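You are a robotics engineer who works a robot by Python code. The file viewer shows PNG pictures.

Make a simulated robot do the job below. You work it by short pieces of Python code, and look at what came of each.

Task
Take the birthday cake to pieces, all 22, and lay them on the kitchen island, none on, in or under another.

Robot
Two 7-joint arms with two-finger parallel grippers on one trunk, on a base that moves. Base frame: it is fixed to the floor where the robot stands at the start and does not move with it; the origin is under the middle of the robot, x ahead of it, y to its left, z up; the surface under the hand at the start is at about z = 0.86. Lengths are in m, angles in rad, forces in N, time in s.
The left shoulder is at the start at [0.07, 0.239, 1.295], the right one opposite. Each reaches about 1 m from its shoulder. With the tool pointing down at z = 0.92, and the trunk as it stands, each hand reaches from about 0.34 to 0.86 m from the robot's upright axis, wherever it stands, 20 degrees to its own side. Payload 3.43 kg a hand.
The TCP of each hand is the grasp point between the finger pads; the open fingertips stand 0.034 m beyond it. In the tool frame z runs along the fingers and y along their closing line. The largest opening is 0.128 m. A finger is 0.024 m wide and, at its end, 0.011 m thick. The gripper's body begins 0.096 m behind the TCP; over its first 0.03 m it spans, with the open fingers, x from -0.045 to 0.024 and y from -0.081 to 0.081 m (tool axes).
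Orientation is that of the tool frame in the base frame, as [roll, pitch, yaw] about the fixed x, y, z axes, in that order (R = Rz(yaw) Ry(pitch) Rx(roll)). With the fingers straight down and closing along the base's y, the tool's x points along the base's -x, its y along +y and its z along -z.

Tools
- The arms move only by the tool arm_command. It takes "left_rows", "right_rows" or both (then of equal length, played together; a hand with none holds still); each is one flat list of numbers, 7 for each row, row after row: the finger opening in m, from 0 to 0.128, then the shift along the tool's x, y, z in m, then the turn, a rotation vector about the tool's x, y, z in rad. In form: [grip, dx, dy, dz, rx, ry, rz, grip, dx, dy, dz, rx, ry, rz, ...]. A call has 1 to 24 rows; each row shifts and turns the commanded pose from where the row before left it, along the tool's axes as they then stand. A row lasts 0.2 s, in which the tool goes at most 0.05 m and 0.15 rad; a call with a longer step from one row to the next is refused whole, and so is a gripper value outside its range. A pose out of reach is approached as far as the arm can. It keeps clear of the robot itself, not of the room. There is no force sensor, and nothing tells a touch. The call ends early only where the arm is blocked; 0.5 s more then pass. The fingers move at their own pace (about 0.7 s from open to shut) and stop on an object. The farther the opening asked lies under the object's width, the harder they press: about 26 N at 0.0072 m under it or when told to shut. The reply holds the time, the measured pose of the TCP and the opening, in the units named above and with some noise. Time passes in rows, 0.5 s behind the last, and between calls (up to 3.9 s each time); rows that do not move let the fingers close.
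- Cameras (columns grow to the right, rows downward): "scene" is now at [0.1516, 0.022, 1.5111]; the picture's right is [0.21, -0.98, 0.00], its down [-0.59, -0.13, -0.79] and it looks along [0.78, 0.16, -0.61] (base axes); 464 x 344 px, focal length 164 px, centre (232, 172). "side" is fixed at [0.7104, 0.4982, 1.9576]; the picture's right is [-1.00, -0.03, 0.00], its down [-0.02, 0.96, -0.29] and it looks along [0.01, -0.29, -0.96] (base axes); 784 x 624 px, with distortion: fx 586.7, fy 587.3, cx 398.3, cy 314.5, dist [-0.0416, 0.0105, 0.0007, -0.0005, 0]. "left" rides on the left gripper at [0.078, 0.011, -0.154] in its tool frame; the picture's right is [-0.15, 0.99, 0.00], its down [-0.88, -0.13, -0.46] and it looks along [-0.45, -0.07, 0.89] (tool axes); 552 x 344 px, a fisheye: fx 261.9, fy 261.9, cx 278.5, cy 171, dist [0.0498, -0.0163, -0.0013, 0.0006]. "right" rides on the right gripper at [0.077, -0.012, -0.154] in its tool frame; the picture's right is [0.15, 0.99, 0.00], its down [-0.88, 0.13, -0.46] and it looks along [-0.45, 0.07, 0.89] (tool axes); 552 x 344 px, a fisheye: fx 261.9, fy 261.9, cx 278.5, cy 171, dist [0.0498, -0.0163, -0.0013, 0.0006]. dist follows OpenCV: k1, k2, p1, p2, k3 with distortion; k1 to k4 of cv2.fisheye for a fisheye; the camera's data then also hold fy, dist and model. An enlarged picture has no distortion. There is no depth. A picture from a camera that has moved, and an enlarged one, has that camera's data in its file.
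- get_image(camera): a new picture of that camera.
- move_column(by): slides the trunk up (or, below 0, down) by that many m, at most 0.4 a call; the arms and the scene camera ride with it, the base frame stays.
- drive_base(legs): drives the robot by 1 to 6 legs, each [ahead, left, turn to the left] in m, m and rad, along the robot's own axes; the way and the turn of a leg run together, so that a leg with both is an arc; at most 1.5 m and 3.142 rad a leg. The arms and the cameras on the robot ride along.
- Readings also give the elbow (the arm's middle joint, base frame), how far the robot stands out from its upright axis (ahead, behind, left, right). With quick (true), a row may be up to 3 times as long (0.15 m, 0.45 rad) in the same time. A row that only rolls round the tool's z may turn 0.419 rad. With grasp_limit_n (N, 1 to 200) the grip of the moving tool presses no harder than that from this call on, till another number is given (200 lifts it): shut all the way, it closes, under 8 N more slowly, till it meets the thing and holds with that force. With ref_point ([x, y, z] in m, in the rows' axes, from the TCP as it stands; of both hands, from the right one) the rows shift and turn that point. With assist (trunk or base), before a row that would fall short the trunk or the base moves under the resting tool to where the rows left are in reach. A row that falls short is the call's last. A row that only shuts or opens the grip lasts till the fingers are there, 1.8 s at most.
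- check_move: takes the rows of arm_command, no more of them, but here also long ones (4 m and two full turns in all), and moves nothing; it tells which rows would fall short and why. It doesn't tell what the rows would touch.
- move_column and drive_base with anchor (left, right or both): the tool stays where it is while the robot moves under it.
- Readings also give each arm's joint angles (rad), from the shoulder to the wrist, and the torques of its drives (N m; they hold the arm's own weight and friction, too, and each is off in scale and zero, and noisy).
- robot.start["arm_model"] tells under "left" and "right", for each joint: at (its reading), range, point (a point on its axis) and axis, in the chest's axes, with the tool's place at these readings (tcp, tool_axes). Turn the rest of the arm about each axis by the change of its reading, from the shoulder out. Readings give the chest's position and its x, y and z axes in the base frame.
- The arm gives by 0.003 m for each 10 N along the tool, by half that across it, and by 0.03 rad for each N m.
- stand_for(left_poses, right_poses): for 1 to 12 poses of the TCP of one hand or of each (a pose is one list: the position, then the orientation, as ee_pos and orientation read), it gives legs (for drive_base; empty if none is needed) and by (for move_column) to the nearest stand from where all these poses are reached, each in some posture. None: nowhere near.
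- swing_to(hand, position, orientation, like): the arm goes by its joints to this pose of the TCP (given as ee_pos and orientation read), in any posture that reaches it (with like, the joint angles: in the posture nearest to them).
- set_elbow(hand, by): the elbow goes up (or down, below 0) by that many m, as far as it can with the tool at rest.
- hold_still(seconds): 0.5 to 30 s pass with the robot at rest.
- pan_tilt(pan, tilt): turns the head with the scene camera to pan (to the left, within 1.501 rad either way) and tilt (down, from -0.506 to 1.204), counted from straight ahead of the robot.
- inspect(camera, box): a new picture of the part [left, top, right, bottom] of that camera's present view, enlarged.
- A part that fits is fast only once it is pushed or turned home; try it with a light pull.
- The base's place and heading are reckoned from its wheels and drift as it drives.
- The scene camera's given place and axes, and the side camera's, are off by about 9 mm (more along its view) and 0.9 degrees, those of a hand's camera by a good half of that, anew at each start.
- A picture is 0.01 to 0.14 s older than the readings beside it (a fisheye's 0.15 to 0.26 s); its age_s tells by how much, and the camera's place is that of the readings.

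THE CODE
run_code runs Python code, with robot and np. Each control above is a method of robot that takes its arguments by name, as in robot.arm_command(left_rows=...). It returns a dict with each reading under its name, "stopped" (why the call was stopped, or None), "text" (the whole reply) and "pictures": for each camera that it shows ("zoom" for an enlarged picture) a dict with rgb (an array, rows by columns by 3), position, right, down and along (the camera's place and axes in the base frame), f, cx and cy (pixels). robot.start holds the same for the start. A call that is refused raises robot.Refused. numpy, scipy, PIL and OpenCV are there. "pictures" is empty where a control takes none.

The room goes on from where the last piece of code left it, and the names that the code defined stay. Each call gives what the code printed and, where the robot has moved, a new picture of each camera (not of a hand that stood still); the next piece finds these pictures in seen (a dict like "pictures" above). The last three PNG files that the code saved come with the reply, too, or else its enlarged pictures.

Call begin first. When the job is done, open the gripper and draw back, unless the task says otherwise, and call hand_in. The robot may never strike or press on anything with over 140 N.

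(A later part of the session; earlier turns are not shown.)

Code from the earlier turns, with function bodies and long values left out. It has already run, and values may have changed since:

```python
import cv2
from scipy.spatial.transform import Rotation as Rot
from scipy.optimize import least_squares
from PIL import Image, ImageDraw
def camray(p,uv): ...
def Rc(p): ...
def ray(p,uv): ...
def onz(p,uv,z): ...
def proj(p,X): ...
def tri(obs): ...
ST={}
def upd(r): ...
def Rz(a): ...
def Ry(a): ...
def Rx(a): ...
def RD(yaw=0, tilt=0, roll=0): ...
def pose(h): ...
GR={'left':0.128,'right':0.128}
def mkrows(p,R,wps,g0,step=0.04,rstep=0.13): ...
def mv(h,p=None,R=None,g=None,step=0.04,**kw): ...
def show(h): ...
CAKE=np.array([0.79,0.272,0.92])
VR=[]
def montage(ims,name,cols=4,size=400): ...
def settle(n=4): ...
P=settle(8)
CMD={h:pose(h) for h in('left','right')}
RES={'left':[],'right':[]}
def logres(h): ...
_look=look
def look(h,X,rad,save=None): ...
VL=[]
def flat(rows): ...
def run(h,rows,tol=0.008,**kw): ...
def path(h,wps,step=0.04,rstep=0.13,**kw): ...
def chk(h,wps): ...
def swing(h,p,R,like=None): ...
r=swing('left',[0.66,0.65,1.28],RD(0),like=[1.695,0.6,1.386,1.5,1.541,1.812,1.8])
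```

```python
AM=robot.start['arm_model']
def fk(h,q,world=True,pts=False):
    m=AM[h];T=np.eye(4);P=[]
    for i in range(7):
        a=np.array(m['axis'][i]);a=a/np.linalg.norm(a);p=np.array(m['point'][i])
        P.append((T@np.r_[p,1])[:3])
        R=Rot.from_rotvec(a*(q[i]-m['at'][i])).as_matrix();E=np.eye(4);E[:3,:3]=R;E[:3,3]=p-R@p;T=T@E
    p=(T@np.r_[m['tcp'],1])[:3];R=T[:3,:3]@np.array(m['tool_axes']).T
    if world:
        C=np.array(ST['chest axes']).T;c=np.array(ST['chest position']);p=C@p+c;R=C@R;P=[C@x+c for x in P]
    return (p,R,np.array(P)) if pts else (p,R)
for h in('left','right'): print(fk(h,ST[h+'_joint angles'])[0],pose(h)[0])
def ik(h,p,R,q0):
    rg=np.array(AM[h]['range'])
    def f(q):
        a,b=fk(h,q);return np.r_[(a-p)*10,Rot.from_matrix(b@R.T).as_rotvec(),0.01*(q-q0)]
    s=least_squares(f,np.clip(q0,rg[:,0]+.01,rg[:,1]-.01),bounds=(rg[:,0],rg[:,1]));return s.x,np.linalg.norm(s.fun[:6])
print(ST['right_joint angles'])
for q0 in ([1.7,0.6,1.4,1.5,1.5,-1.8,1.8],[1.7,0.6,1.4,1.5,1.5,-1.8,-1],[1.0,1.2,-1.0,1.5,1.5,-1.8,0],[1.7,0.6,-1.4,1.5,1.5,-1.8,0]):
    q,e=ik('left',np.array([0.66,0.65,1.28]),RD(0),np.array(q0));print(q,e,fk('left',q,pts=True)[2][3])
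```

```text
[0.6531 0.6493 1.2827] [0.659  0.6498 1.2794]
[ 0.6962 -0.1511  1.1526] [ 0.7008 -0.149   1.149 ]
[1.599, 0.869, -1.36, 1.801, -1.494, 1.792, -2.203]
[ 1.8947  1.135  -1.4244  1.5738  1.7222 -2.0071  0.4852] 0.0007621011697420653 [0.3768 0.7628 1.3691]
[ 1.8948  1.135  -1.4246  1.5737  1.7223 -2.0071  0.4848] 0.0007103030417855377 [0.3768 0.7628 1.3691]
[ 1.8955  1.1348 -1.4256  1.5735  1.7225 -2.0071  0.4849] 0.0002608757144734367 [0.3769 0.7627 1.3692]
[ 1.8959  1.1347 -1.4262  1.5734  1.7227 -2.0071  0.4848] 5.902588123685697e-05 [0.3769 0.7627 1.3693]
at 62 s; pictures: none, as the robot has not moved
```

```python
q,e=ik('left',np.array([0.66,0.65,1.2]),RD(0),np.array([1.7,1.0,-1.4,1.6,1.6,-1.8,0.5]));print(q,e)
try:
    r=swing('left',[0.66,0.65,1.2],RD(0),like=q); print(r['text'])
except robot.Refused as ex:
    print(ex)
```

```text
[ 1.7175  1.1943 -1.3905  1.6726  1.6614 -1.8797  0.4996] 1.0202417005359983e-05
None [-0.0002 -0.0001 -0.0004  0.0006  0.001  -0.0006]
time_s: 69.0
left_ee_pos: [0.6598, 0.6499, 1.1996]
left_orientation: [3.141, -0.001, 3.141]
left_grip_width: 0.1282
left_joint angles: [1.459, 1.189, -1.093, 1.716, 1.58, -1.944, 0.517]
left_joint torques: [17.5, 2.15, 8.93, -0.65, -0.04, 0.31, 0.09]
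left_elbow: [0.3635, 0.7753, 1.3145]
right_ee_pos: [0.7006, -0.1486, 1.1493]
right_orientation: [3.139, -0.006, 3.141]
right_grip_width: 0.1279
right_joint angles: [1.531, 0.873, -1.328, 1.817, -1.541, 1.782, -2.201]
right_joint torques: [25.9, -1.59, 10.46, -1.37, 0.06, 0.21, -0.19]
right_elbow: [0.4754, -0.3981, 1.3155]
trunk travel left (down, up): [-0.775, 0.165]
robot x, y, heading: [0.1096, 0.1508, -0.004]
stands out: [0.649, 0.299, 0.705, 0.626]
chest position: [0.1136, 0.1521, 1.3203]
chest axes: [[1.0, -0.0021, -0.0038], [0.0021, 1.0, -0.0006], [0.0038, 0.0006, 1.0]]
head pan, tilt: [0.208, 0.648]
at 69 s; pictures: scene, left, side
```

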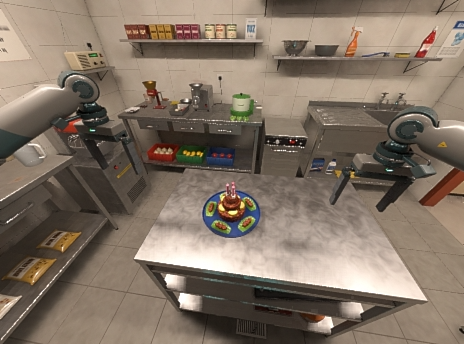

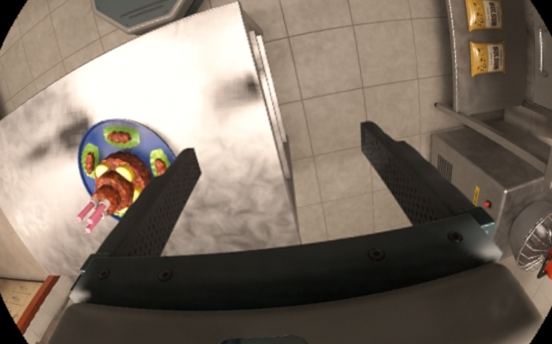

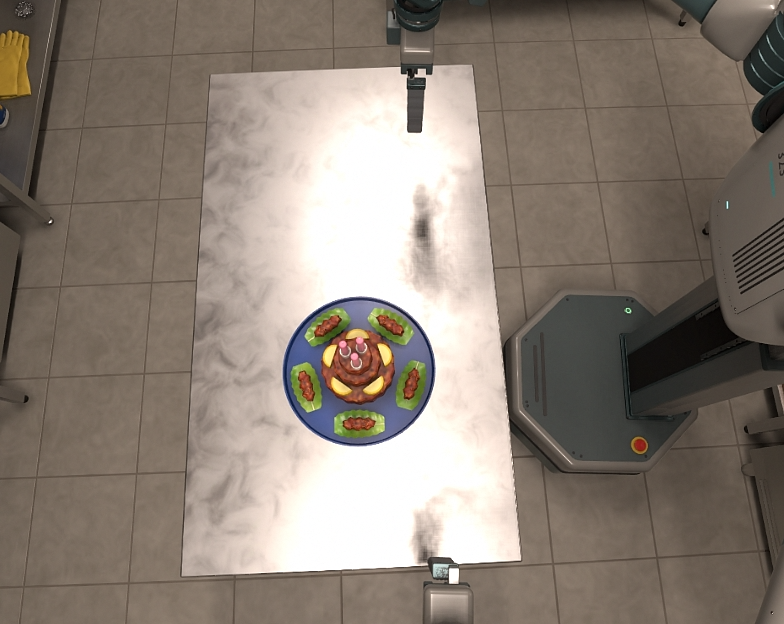

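```python
for v in VL: v.pop('cmd',None)
mv('left',[0.7,0.45,1.18],RD(0))
n0=len(VL)
for p,R in [([0.76,0.28,1.16],RD(0)),([0.77,0.26,1.15],RD(45)),([0.79,0.25,1.15],RD(90)),([0.80,0.25,1.15],RD(130)),([0.70,0.3,1.15],RD(20)),([0.76,0.30,1.15],RD(-45)),([0.79,0.30,1.16],RD(-90))]:
    mv('left',p,R); upd(robot.hold_still(seconds=0.5)); show('left')
    VL.append(look('left',CAKE,0.16))
mv('left',[0.75,0.45,1.16],RD(0));mv('left',[0.77,0.47,1.13],RD(90))
mv('left',[0.78,0.43,1.07],RD(90,-45)); upd(robot.hold_still(seconds=0.5)); show('left')
VL.append(look('left',CAKE,0.16))
montage([v['rgb'] for v in VL[n0:]],'m.png')
print(np.array(RES['left'])*1000)
```

```text
left [0.7595 0.2784 1.1588] yaw,tilt,roll [-0.  -0.1  0. ] w 0.1282 q [1.616, 0.478, -1.398, 1.564, 1.606, -1.763, 1.093] elb [0.5743, 0.559, 1.3322]
left [0.7698 0.2606 1.1502] yaw,tilt,roll [44.8 -0.   0.3] w 0.1282 q [1.609, 0.433, -1.414, 1.511, 1.593, -1.745, 1.868] elb [0.5805, 0.5387, 1.3296]
left [0.7892 0.2493 1.1512] yaw,tilt,roll [89.8  0.2  0.3] w 0.1282 q [1.606, 0.384, -1.414, 1.419, 1.576, -1.745, 2.608] elb [0.5866, 0.5219, 1.3326]
left [0.7997 0.2486 1.1508] yaw,tilt,roll [130.   -0.1  -0.1] w 0.1282 q [2.138, 0.188, -2.402, 1.377, 2.337, -1.108, 3.028] elb [0.5501, 0.445, 1.5203]
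left [0.7004 0.2986 1.1499] yaw,tilt,roll [20.  -0.   0.1] w 0.1282 q [2.087, 0.518, -2.082, 1.805, 1.963, -1.258, 1.459] elb [0.5258, 0.5751, 1.4839]
left [0.7595 0.2998 1.1509] yaw,tilt,roll [-45.   -0.1   0.1] w 0.1282 q [1.955, 0.492, -1.92, 1.578, 1.902, -1.415, 0.218] elb [0.548, 0.5653, 1.4304]
left [0.79   0.2992 1.1603] yaw,tilt,roll [-90.  -0.  -0.] w 0.1282 q [1.895, 0.463, -1.833, 1.442, 1.871, -1.499, -0.637] elb [0.559, 0.5503, 1.4142]
left [0.7785 0.4304 1.0703] yaw,tilt,roll [ 90.2 -44.9   0. ] w 0.1282 q [1.646, 0.923, -1.845, 1.388, 2.442, -1.108, 1.752] elb [0.4626, 0.7122, 1.3052]
[[-0.2    -0.1    -0.4     0.5929  0.9998 -0.5929]
 [ 0.     -1.3    -1.1     0.5932  1.9998 -0.5932]
 [ 0.2    -1.     -0.7     2.5929  0.9992 -0.5939]
 [-0.1     0.6     0.3     3.2537  3.2413 -3.8055]
 [-0.8    -0.5     1.2     4.0028  4.5902 -1.1945]
 [-0.2    -0.9     0.7     0.2583 -1.8627  0.6654]
 [ 0.3    -1.6    -0.5     2.4374  0.8837 -2.4732]
 [-0.3    -0.3     0.5     0.9938  3.2479  0.8079]
 [ 0.     -0.7     0.5     0.0002 -1.5927  0.2037]
 [ 0.6    -0.1    -0.4    -2.5871 -2.0072  5.5901]
 [-0.1     0.9     0.6    -1.0023  2.5918  1.795 ]
 [ 0.      1.      0.8     1.3976  0.4213  2.3775]]
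at 100 s; pictures: scene, left, side, m.png
```

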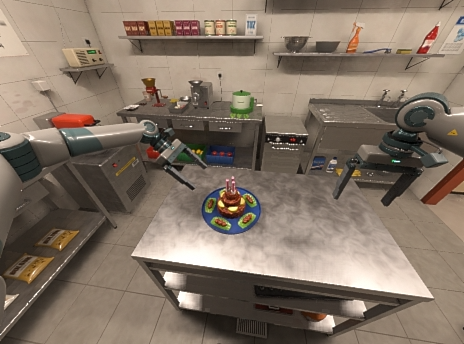

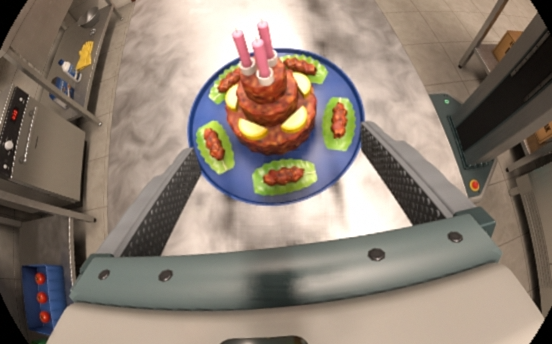

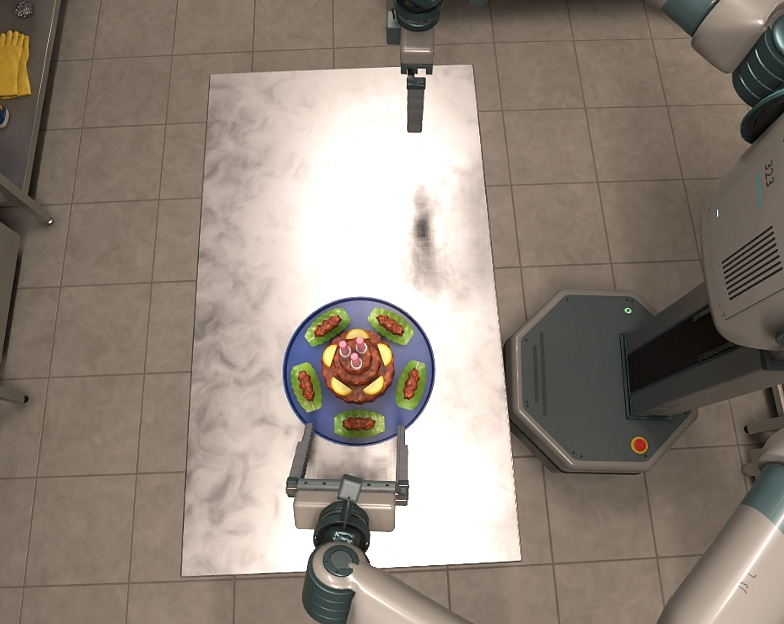

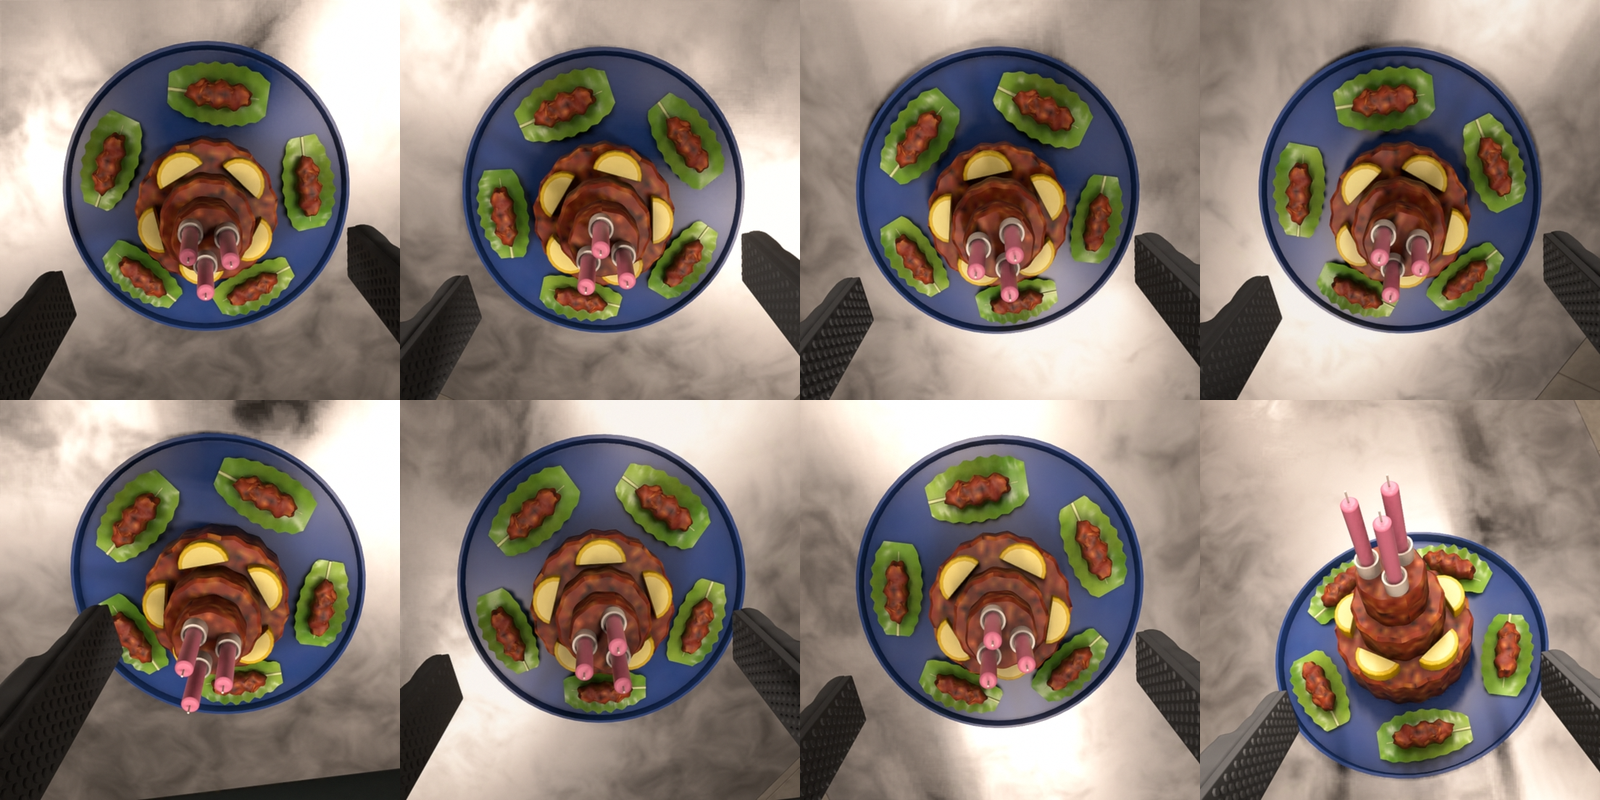

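```python
mv('left',[0.72,0.6,1.15],RD(30))
SZ=dict(robot.inspect(camera='side',box=[274,286,446,456])['pictures']['zoom']);SZ['cam']='side'
def ortho(p,c,z,half,res):
    n=int(round(2*half/res)); a=(np.arange(n)-(n-1)/2)*res
    # picture up = +x, picture left = +y
    Y,X=np.meshgrid(c[1]-a,c[0]-a)
    P=np.c_[X.ravel(),Y.ravel(),np.full(n*n,z)]
    cc=(P-p['position'])@Rc(p)
    if p.get('model'): uv=proj(p,P)
    else: uv=cc[:,:2]/cc[:,2:]*p['f']+[p['cx'],p['cy']]
    uv=uv.reshape(n,n,2).astype(np.float32)
    return cv2.remap(p['rgb'],uv[...,0],uv[...,1],cv2.INTER_CUBIC),uv
V=VR+VL+[SZ]
sift=cv2.SIFT_create(contrastThreshold=0.012)
KP=[]
for v in V:
    im,uv=ortho(v,CAKE,0.89,0.17,0.0004)
    g=cv2.cvtColor(im,cv2.COLOR_RGB2GRAY)
    m=np.zeros(g.shape,np.uint8);cv2.circle(m,(425,425),370,255,-1)
    k,d=sift.detectAndCompute(g,m)
    xy=np.array([a.pt for a in k],np.float32)
    u=cv2.remap(uv,xy[:,0][None],xy[:,1][None],cv2.INTER_LINEAR)[0]
    d=np.sqrt(d/d.sum(1,keepdims=True))
    KP.append((u,d,xy,np.array([a.angle for a in k])))
print([len(k[0]) for k in KP])
par={}
def find(a):
    while par.setdefault(a,a)!=a: a=par[a]
    return a
cnt=0
for i in range(len(V)):
    for j in range(i+1,len(V)):
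        D=2-2*KP[i][1]@KP[j][1].T
        far=np.linalg.norm(KP[i][2][:,None]-KP[j][2][None],axis=2)>110
        da=np.abs((KP[i][3][:,None]-KP[j][3][None]+180)%360-180)>30
        D[far|da]=9
        o=np.argsort(D,1)[:,:2];ii=np.arange(len(D))
        ok=(D[ii,o[:,0]]<0.5*D[ii,o[:,1]])&(D[ii,o[:,0]]<0.15)&(D.argmin(0)[o[:,0]]==ii)
        for a in ii[ok]:
            b=o[a,0]
            par[find((i,a))]=find((j,b));cnt+=1
T={}
for a in list(par): T.setdefault(find(a),[]).append(a)
TR=[]
for t in T.values():
    vs=[a[0] for a in t]
    if len(t)>=4 and len(set(vs))==len(vs):
        X,e=tri([(V[i],KP[i][0][a]) for i,a in t])
        if 0.84<X[2]<1.1 and np.median(e)<0.008: TR.append((t,X))
print(cnt,len(TR),np.bincount([i for t,X in TR for i,a in t]))
```

```text
[1435, 1542, 1381, 1392, 1346, 1297, 1386, 1434, 1288, 1245, 1365, 1426, 1386, 1446, 1535, 1435, 1551, 1377, 1368, 1346, 1391, 1404, 1403, 1363, 1445, 1746]
32892 1257 [394 297 227 485 425 354 240 246  92  25 499 520 509 271 394 377 397 474 354 277 273 379 459 444 213 281]
at 103 s; pictures: scene, left, side, 152_zoom.png
```

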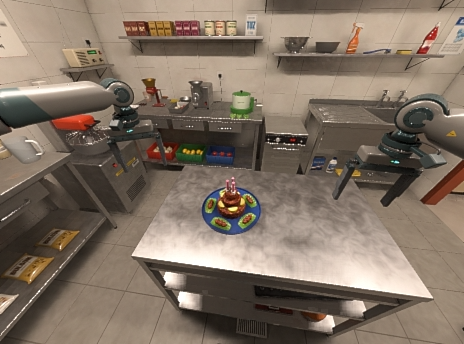

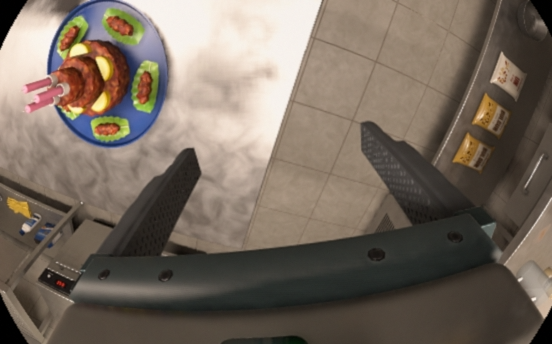

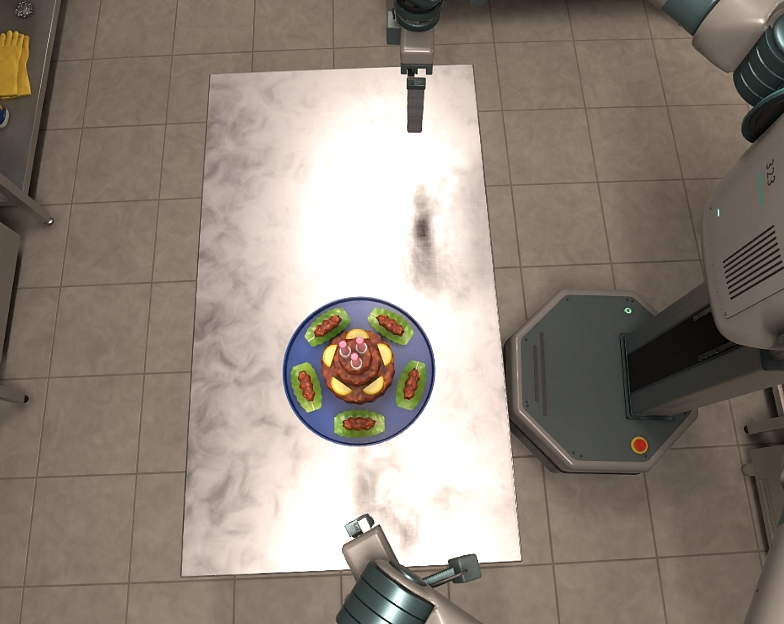

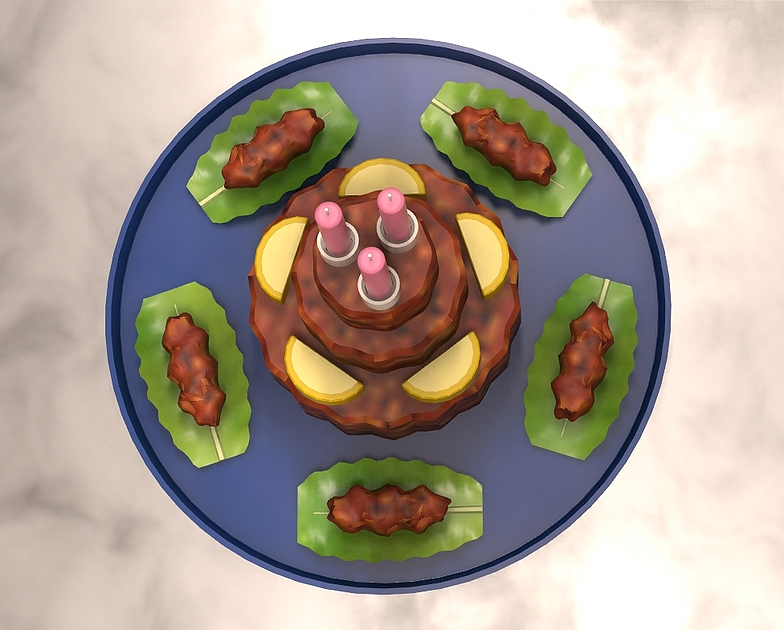

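```python
OB=np.array([(k,i,*KP[i][0][a]) for k,(t,X) in enumerate(TR) for i,a in t])
pk=OB[:,0].astype(int);vi=OB[:,1].astype(int)
nV=len(V);ci=np.array([{'right':0,'left':1,'side':2}[v['cam']] for v in V])
C0=np.array([v['position'] for v in V]);RC0=np.array([Rc(v) for v in V])
TC=np.array([v['tcp'][0] if 'tcp' in v else v['position'] for v in V])
Fv=np.array([v['f'] for v in V]);CC=np.array([[v['cx'],v['cy']] for v in V])
def cams(x):
    he=x[:18].reshape(3,6);pv=x[18:].reshape(nV,6)
    C=C0+np.einsum('nij,nj->ni',RC0,he[ci,:3]);R=RC0@Rot.from_rotvec(he[ci,3:]).as_matrix()
    D=Rot.from_rotvec(pv[:,3:]).as_matrix()
    C=TC+np.einsum('nij,nj->ni',D,C-TC)+pv[:,:3];R=D@R
    return C,R
def resid(x,X):
    C,R=cams(x);c=np.einsum('nji,nj->ni',R[vi],X[pk]-C[vi])
    return (c[:,:2]/c[:,2:]*Fv[vi,None]+CC[vi]-OB[:,2:])
sig=np.r_[[.004]*3,[.007]*3,[.004]*3,[.007]*3,[.01]*3,[.012]*3,np.tile([.0007]*3+[.0025]*3,nV)]
x=np.zeros(len(sig));X=np.array([t[1] for t in TR])
for it in range(25):
    r0=resid(x,X);e=np.linalg.norm(r0,axis=1);s=max(0.6,6*0.7**it)
    w=1/(1+(e/s)**2)/0.7**2
    Jc=np.stack([(resid(x+1e-6*np.eye(len(x))[k],X)-r0)/1e-6 for k in range(len(x))],2)
    Jp=np.stack([(resid(x,X+1e-6*np.eye(3)[k])-r0)/1e-6 for k in range(3)],2)
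    U=np.einsum('n,nai,naj->ij',w,Jc,Jc,optimize=True)+np.diag(1/sig**2);gc=np.einsum('n,nai,na->i',w,Jc,r0)+x/sig**2
    Vp=np.zeros((len(X),3,3));np.add.at(Vp,pk,np.einsum('n,nai,naj->nij',w,Jp,Jp));Vp+=np.eye(3)*10
    gp=np.zeros((len(X),3));np.add.at(gp,pk,np.einsum('n,nai,na->ni',w,Jp,r0))
    W=np.zeros((len(X),len(x),3));np.add.at(W,pk,np.einsum('n,nai,naj->nij',w,Jc,Jp))
    Vi=np.linalg.inv(Vp);WV=W@Vi
    Sx=U-np.einsum('nik,njk->ij',WV,W,optimize=True);dx=-np.linalg.solve(Sx,gc-np.einsum('nik,nk->i',WV,gp))
    dX=-np.einsum('nij,nj->ni',Vi,gp+np.einsum('nik,i->nk',W,dx));x+=dx;X+=dX
print(np.median(e),np.percentile(e,90));print(x[:18].reshape(3,6)*1000);print(np.sqrt(np.diag(np.linalg.inv(Sx)))[:18].reshape(3,6)*1000)
print(x[18:].reshape(-1,6).std(0)*1000)
HE={'right':x[:6].copy(),'left':x[6:12].copy(),'side':x[12:18].copy()}
Cb,Rb=cams(x)
VB=[]
for v,c,R in zip(V,Cb,Rb):
    u=dict(v);u.update(position=c,right=R[:,0],down=R[:,1],along=R[:,2]);VB.append(u)
me=np.array([np.median(e[pk==k]) for k in range(len(X))]);nn=np.bincount(pk)
PTS=X[(me<0.6)&(nn>=5)];print(len(PTS))
c0=np.array([0.79,0.272]);rr=np.linalg.norm(PTS[:,:2]-c0,axis=1)
im=Image.new('RGB',(1000,700),'white');d=ImageDraw.Draw(im)
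for z in np.arange(0.85,1.06,0.01): y=680-(z-0.85)*3200;d.line([0,y,1000,y],fill=(220,220,220));d.text((0,y-10),'%.2f'%z,fill='black')
for q in np.arange(0,0.16,0.01): d.line([40+q*6000,0,40+q*6000,700],fill=(220,220,220));d.text((40+q*6000,685),'%.2f'%q,fill='black')
for a,p in zip(rr,PTS): u,v=40+a*6000,680-(p[2]-0.85)*3200;d.ellipse([u-2,v-2,u+2,v+2],fill='red')
im.save('a.png')
```

```text
0.26169248986921256 1.3049405742534288
[[-0.0855  2.3992  7.0506 -2.6371  2.6493  0.5962]
 [ 0.0771  0.9473  3.6026 -1.4186  0.6761  9.7558]
 [-1.6414 -0.107   2.1139 -1.5957  0.5572 -1.3695]]
[[0.329  0.4499 1.1931 0.9739 1.0314 1.6049]
 [0.2902 0.404  1.2332 0.7828 0.9307 1.5468]
 [1.4035 1.4026 3.1099 2.6708 2.6969 2.8667]]
[0.6181 0.5914 0.5916 0.9627 0.8998 1.0205]
785
at 103 s; pictures: a.png
```

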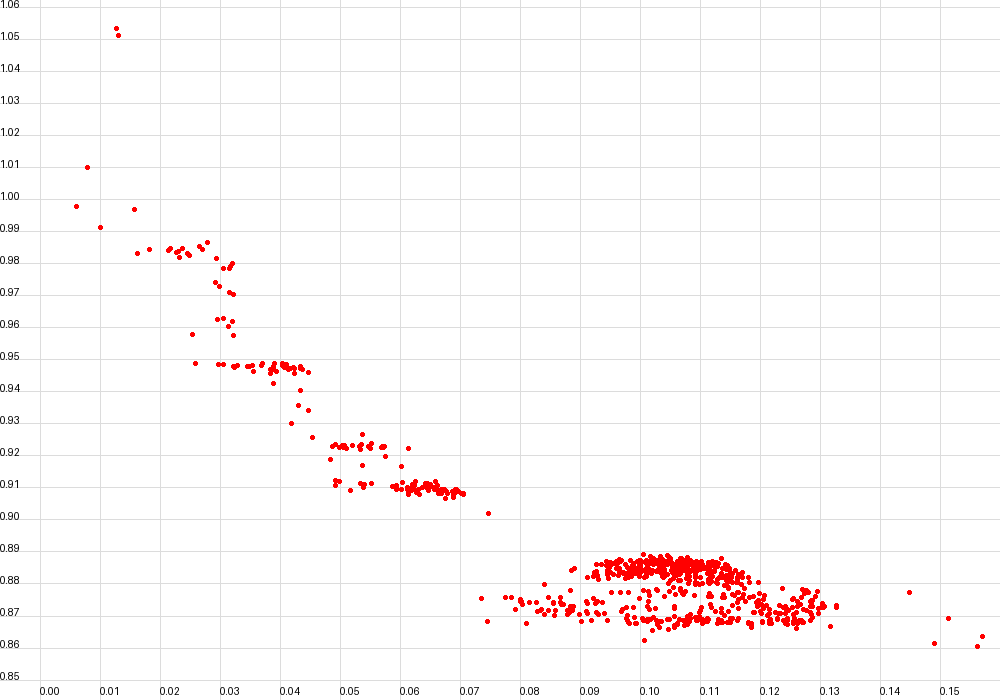

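```python
def fix(p,cam=None):
    cam=cam or p['cam'];u=dict(p);R=Rc(p);he=HE[cam];C=np.array(p['position'])+R@he[:3];R=R@Rot.from_rotvec(he[3:]).as_matrix()
    u.update(position=C,right=R[:,0],down=R[:,1],along=R[:,2],cam=cam);return u
# side camera: take the full BA pose
R_=Rc(SZ);HE['side']=np.r_[R_.T@(Cb[-1]-SZ['position']),Rot.from_matrix(R_.T@Rb[-1]).as_rotvec()]
def gridimg(im,c,half,res,step=0.01,marks=()):
    I=Image.fromarray(im).convert('RGBA');n=I.size[0];O=Image.new('RGBA',I.size);d=ImageDraw.Draw(O)
    for xx in np.arange(np.ceil((c[0]-half)/step),np.floor((c[0]+half)/step)+1)*step:
        v=(n-1)/2-(xx-c[0])/res;d.line([0,v,n,v],fill=(255,255,255,60));d.rectangle([0,v-5,26,v+5],fill=(0,0,0,160));d.text((1,v-6),'%.2f'%xx,fill=(255,255,0,255))
    for yy in np.arange(np.ceil((c[1]-half)/step),np.floor((c[1]+half)/step)+1)*step:
        u=(n-1)/2-(yy-c[1])/res;d.line([u,0,u,n],fill=(255,255,255,60));d.rectangle([u-13,0,u+13,11],fill=(0,0,0,160));d.text((u-12,0),'%.2f'%yy,fill=(255,255,0,255))
    for m in marks:
        m=np.array(m,float).reshape(-1,2) ;P=[((n-1)/2-(q[1]-c[1])/res,(n-1)/2-(q[0]-c[0])/res) for q in m]
        if len(P)==1: u,v=P[0];d.line([u-5,v,u+5,v],fill=(0,255,255,255));d.line([u,v-5,u,v+5],fill=(0,255,255,255))
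        else: d.line(P+[P[0]],fill=(0,255,255,255))
    return np.array(Image.alpha_composite(I,O).convert('RGB'))
def omap(views,c,z,half,res,step=0.01,marks=()):
    im=np.median([ortho(v,c,z,half,res)[0] for v in views],0).astype(np.uint8)
    return gridimg(im,c,half,res,step,marks)
top=[VB[i] for i in [0,1,3,4,5,6,7,17,18,19,20,22,23]]
c0=np.array([0.79,0.27])
Image.fromarray(omap(top,c0,0.880,0.15,0.0003)).save('a.png')
Image.fromarray(omap(top,c0,0.922,0.08,0.0002)).save('b.png')
montage([omap(top,c0,z,0.05,0.0002) for z in (0.947,0.984,0.997,1.052)],'c.png',2,500)
```

```text
at 103 s; pictures: a.png, b.png, c.png
```

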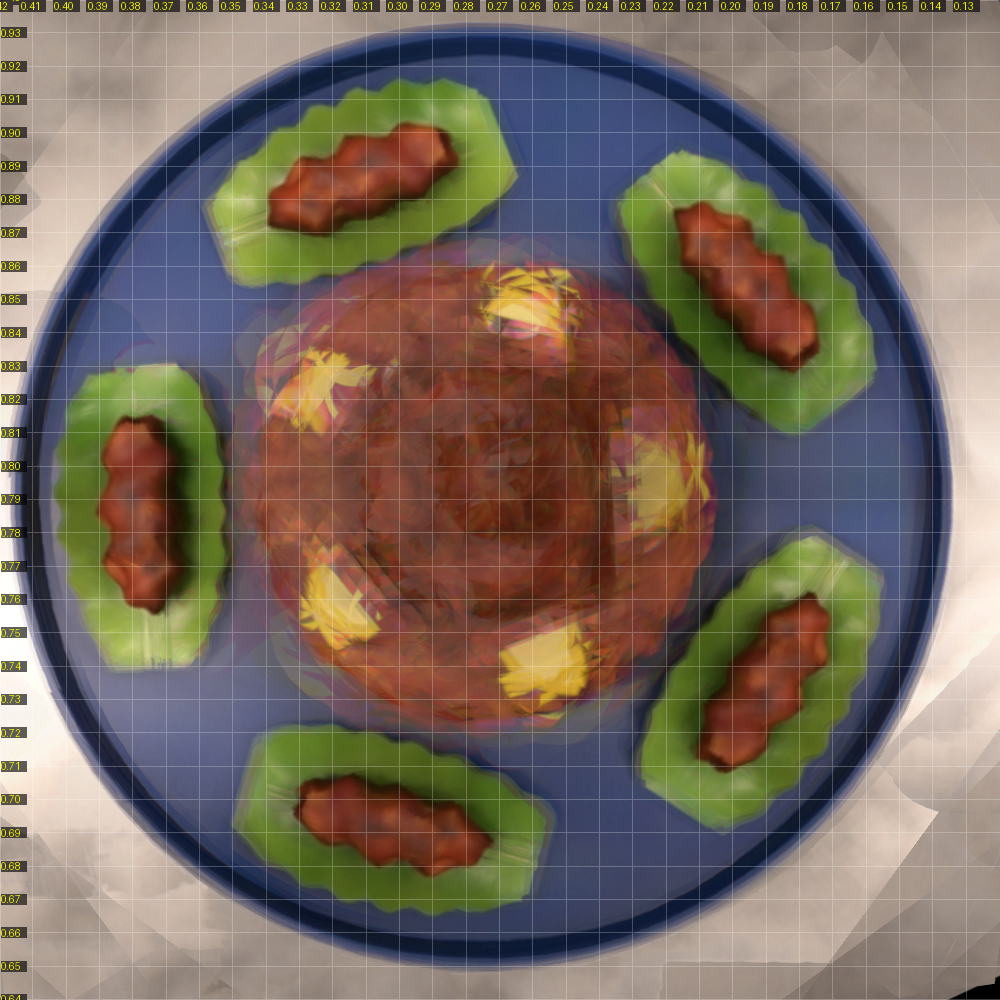

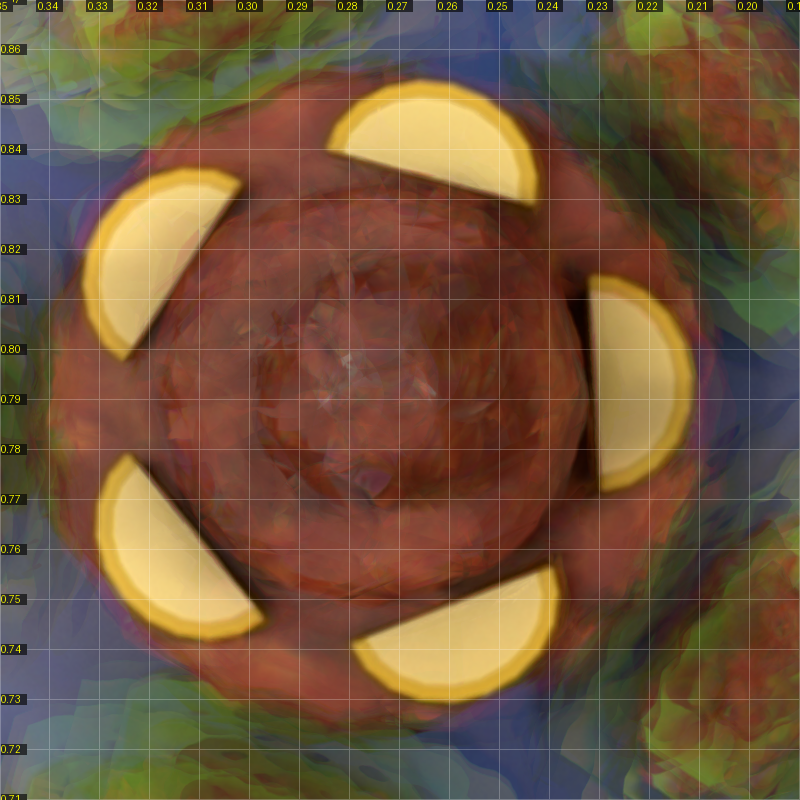

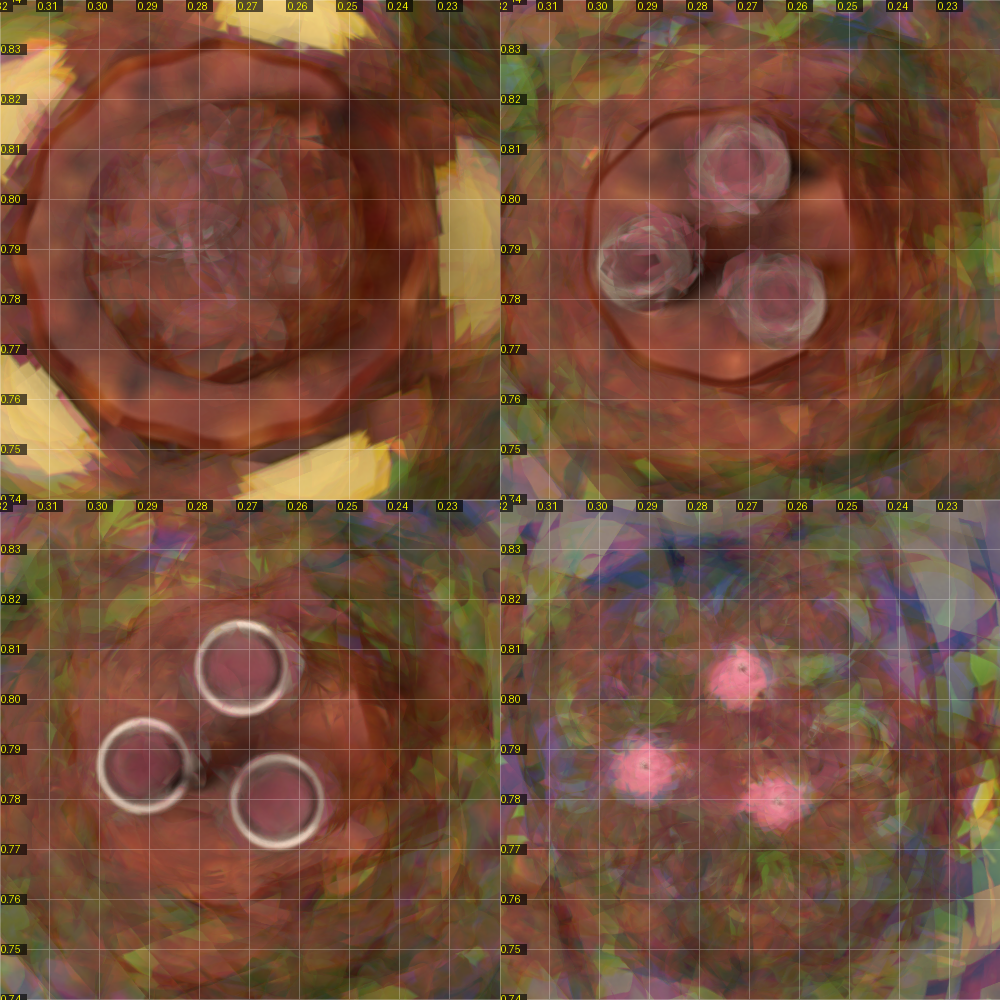

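```python
TIP=0.034
def fingers(p,R,w):
    out=[]
    for s in(-1,1):
        q=np.array([[a,s*(w/2+b),TIP] for a,b in[(-.012,0),(.012,0),(.012,.011),(-.012,.011)]])
        out.append(p+q@R.T)
        q=np.array([[a,s*w/2,b] for a,b in[(-.012,TIP),(.012,TIP),(.012,0),(-.012,0)]])
        out.append(p+q@R.T)
    return out
def overlay(v,polys=(),pts=(),scale=1.5):
    im=Image.fromarray(v['rgb']);im=im.resize((int(im.size[0]*scale),int(im.size[1]*scale)),Image.LANCZOS);d=ImageDraw.Draw(im)
    for P in polys:
        u=(proj(v,P)+.5)*scale-.5;d.line([tuple(a) for a in u]+[tuple(u[0])],fill=(0,255,255))
    for P in pts:
        u=((proj(v,P)+.5)*scale-.5)[0];d.line([u[0]-5,u[1],u[0]+5,u[1]],fill=(0,255,0));d.line([u[0],u[1]-5,u[0],u[1]+5],fill=(0,255,0))
    return np.array(im)
def tipview(h,rad=0.05,name='a.png',pts=(),polys=(),scale=1.3,model=True):
    p,R=pose(h);v=fix(look(h,p+R[:,2]*TIP,rad))
    im=overlay(v,(fingers(p,R,ST[h+'_grip_width']) if model else [])+list(polys),pts,scale)
    if name: Image.fromarray(im).save(name)
    return v
CA={'A':np.array([0.806,0.2718]),'B':np.array([0.7868,0.291]),'C':np.array([0.7795,0.2645])}
Rg=RD(-135,-85);zd=Rg[:,2]
tcpC=np.r_[CA['C'],1.03]-zd*(TIP-0.0065)
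print(chk('right',[([0.68,0.0,1.12],RD(-90,-20)),([0.68,0.12,1.06],RD(-125,-60)),(tcpC-zd*0.05,Rg),(tcpC,Rg),(tcpC+[0,0,0.05],Rg)]))
path('right',[([0.68,0.0,1.12],RD(-90,-20),0.03),([0.68,0.12,1.06],RD(-125,-60)),(tcpC-zd*0.04,Rg)])
upd(robot.hold_still(seconds=0.5));show('right')
v=tipview('right',0.07,pts=[np.r_[c,z] for c in CA.values() for z in(0.997,1.03,1.06)])
print(np.array(RES['right'])*1000)
```

```text
every row is in reach
right [0.7325 0.2176 1.035 ] yaw,tilt,roll [-138.3  -85.    -3.1] w 0.0299 q [0.414, 0.288, -0.752, 2.004, -2.875, 0.599, 0.257] elb [0.3661, -0.19, 0.9223]
[[-0.4    -0.2    -0.9     6.8202  5.6206  3.3057]
 [ 1.1     1.2    -0.5     4.8634 -3.5178 -5.757 ]
 [ 1.      0.4    -1.1     0.5836  7.0008  2.5906]
 [ 0.8361 -0.1139 -1.4123  5.1431  1.98    2.8662]
 [ 1.7481  1.2481  0.717   1.6986  5.0949 -0.0153]]
at 110 s; pictures: scene, right, side, a.png
```

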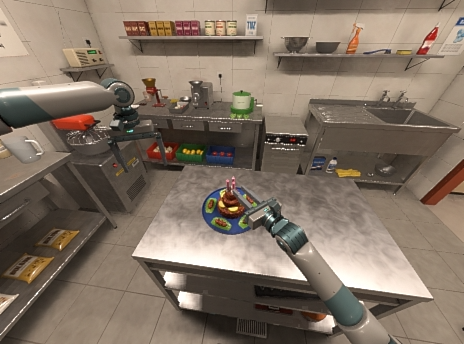

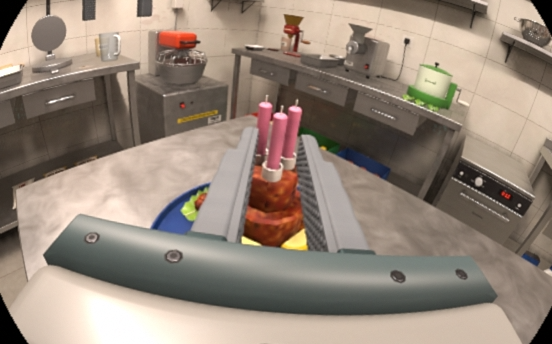

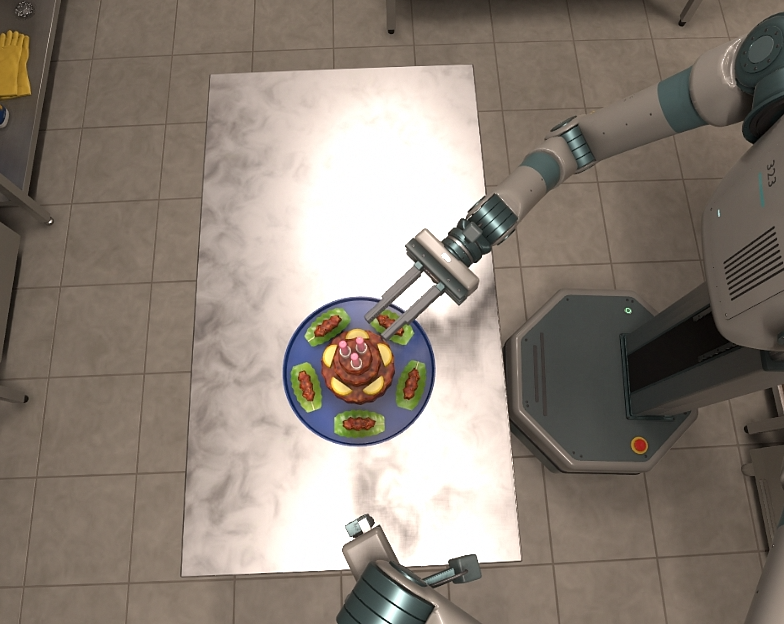

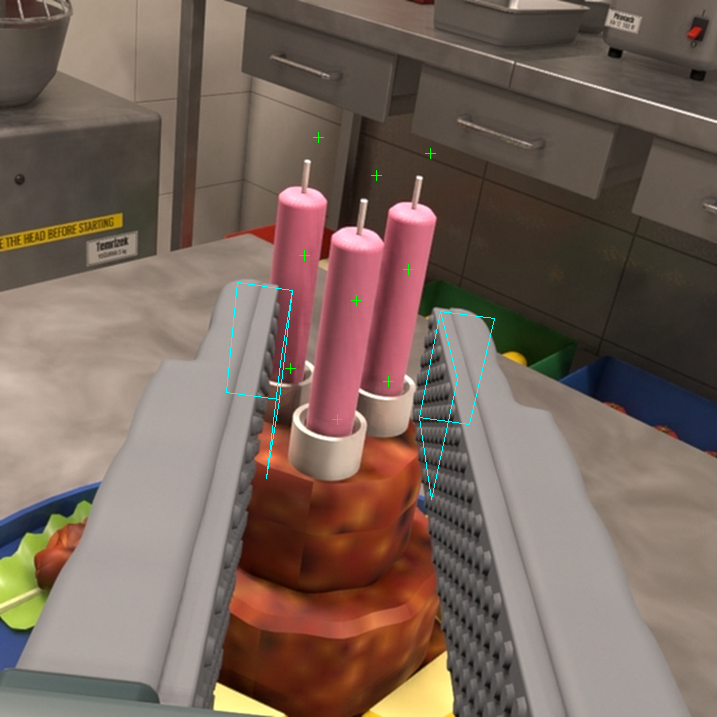

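```python
def rebase(h):
    e=np.mean(RES[h],0);p,R=CMD[h];CMD[h]=(p+e[:3],Rot.from_rotvec(e[3:]).as_matrix()@R)
    RES[h]=[a-e for a in RES[h]];print('rebase',h,e*1000)
rebase('right');rebase('left')
def grip(h,g,N=None,n=1):
    kw={} if N is None else {'grasp_limit_n':N}
    r=run(h,[[g,0,0,0,0,0,0]]*n,**kw);return ST[h+'_grip_width']
tcpC=np.r_[CA['C'],1.022]-zd*(TIP-0.0065)
path('right',[(tcpC-zd*0.025,Rg),(tcpC,Rg,None,0.008)])
v0=tipview('right',0.05,None)
print(grip('right',0.0,10,3))
v1=tipview('right',0.05,None)
montage([v0['rgb'],v1['rgb']],'a.png',2,552);show('right')
```

```text
rebase right [ 0.8568  0.5068 -0.6391  3.8218  3.2357  0.598 ]
rebase left [ 0.0077 -0.2538  0.2231  1.0016  0.8834  0.2446]
0.0113
right [0.7601 0.2457 1.0262] yaw,tilt,roll [-137.7  -85.    -2.4] w 0.0113 q [0.386, 0.145, -0.658, 1.881, -2.754, 0.592, 0.01] elb [0.3598, -0.1321, 0.9113]
at 113 s; pictures: scene, right, side, a.png
```

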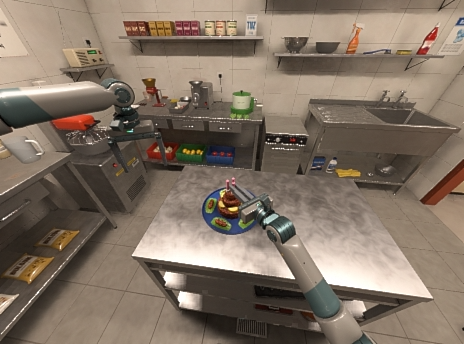

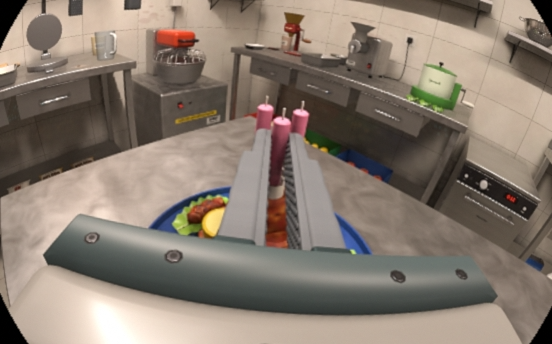

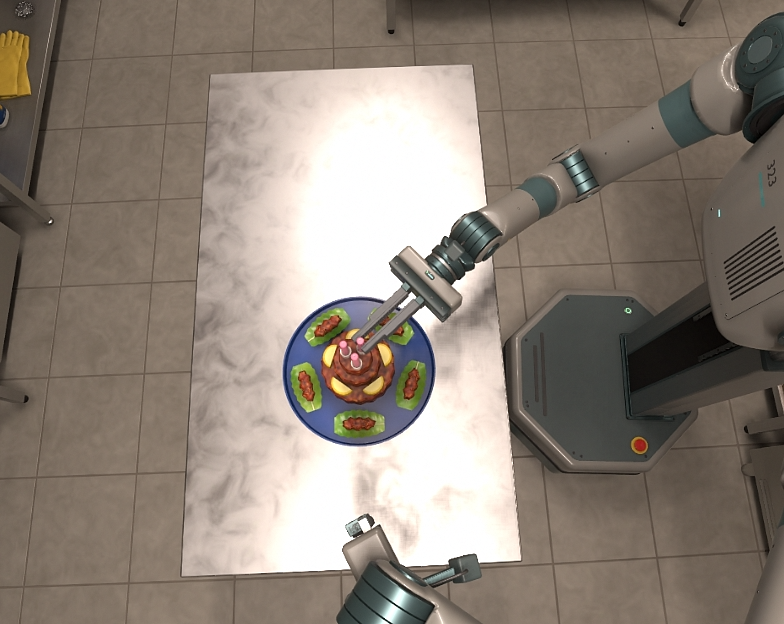

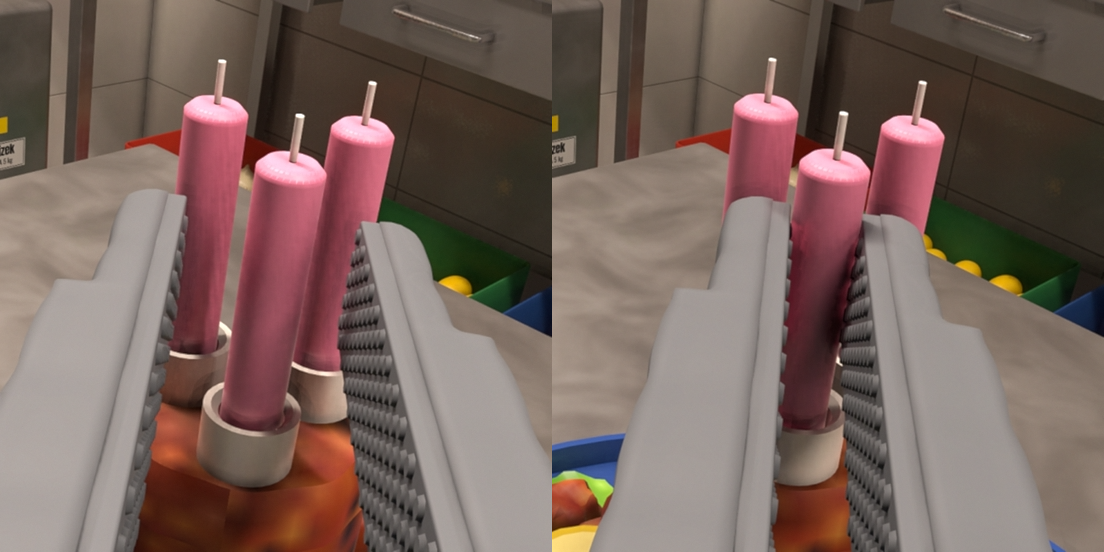

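```python
path('right',[(tcpC+[0,0,0.018],Rg,None,0.004)])
v0=tipview('right',0.06,None)
path('right',[(tcpC+[0,0,0.04],Rg,None,0.008)])
v1=tipview('right',0.06,None)
montage([v0['rgb'],v1['rgb']],'a.png',2,552);show('right')
Image.fromarray(robot.inspect(camera='side',box=[310,290,430,390])['pictures']['zoom']['rgb']).save('b.png')
```

```text
right [0.759  0.2456 1.0654] yaw,tilt,roll [-137.4  -84.9   -2.1] w 0.0113 q [0.401, 0.091, -0.59, 1.946, -2.726, 0.723, -0.038] elb [0.3681, -0.1098, 0.9122]
at 116 s; pictures: scene, right, side, a.png, b.png
```

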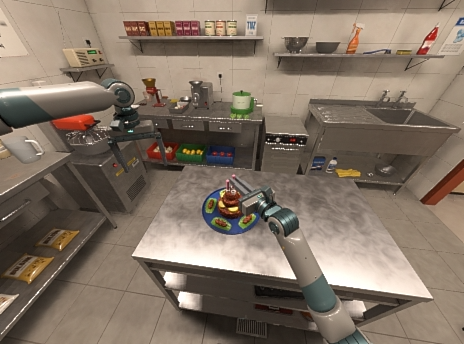

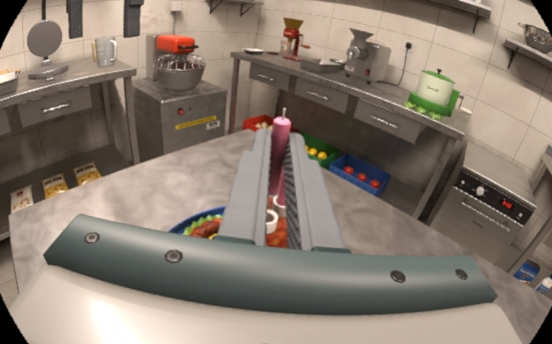

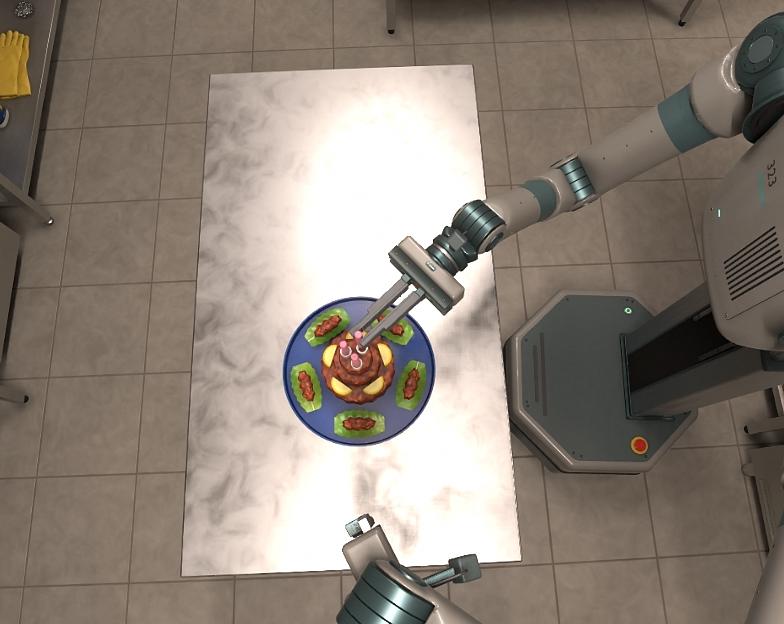

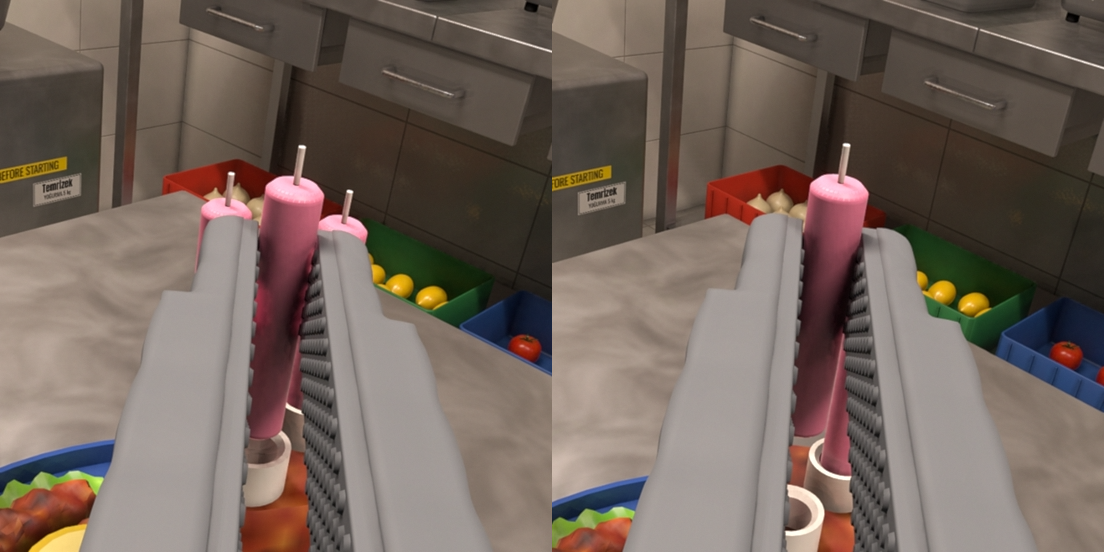

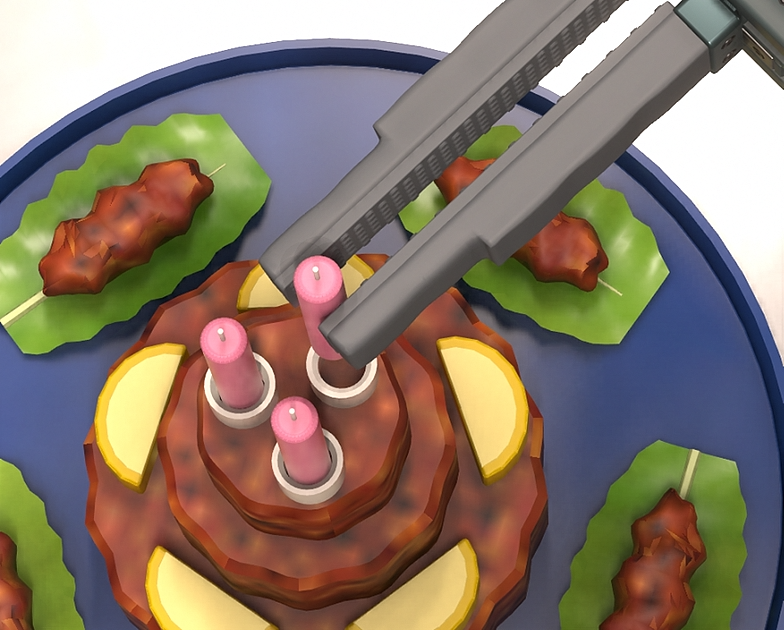

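```python
ZT=0.861
def attip(xy,z,R): return np.r_[xy,z]-R[:,2]*TIP
Rp=RD(0,3)
path('right',[(tcpC+[0,0,0.04]-zd*0.05,Rg),([0.72,0.1,1.08],RD(-110,-55)),([0.78,-0.05,1.03],RD(-60,-10)),(attip([0.84,-0.12],ZT+0.04,Rp),Rp)],step=0.03)
show('right');v=tipview('right',0.06)
```

```text
right [ 0.8391 -0.1185  0.9355] yaw,tilt,roll [-0.   3.1  0.1] w 0.0113 q [1.222, 0.583, -1.265, 1.283, -1.915, 1.541, -2.491] elb [0.5327, -0.2977, 1.179]
at 122 s; pictures: scene, right, side, a.png
```

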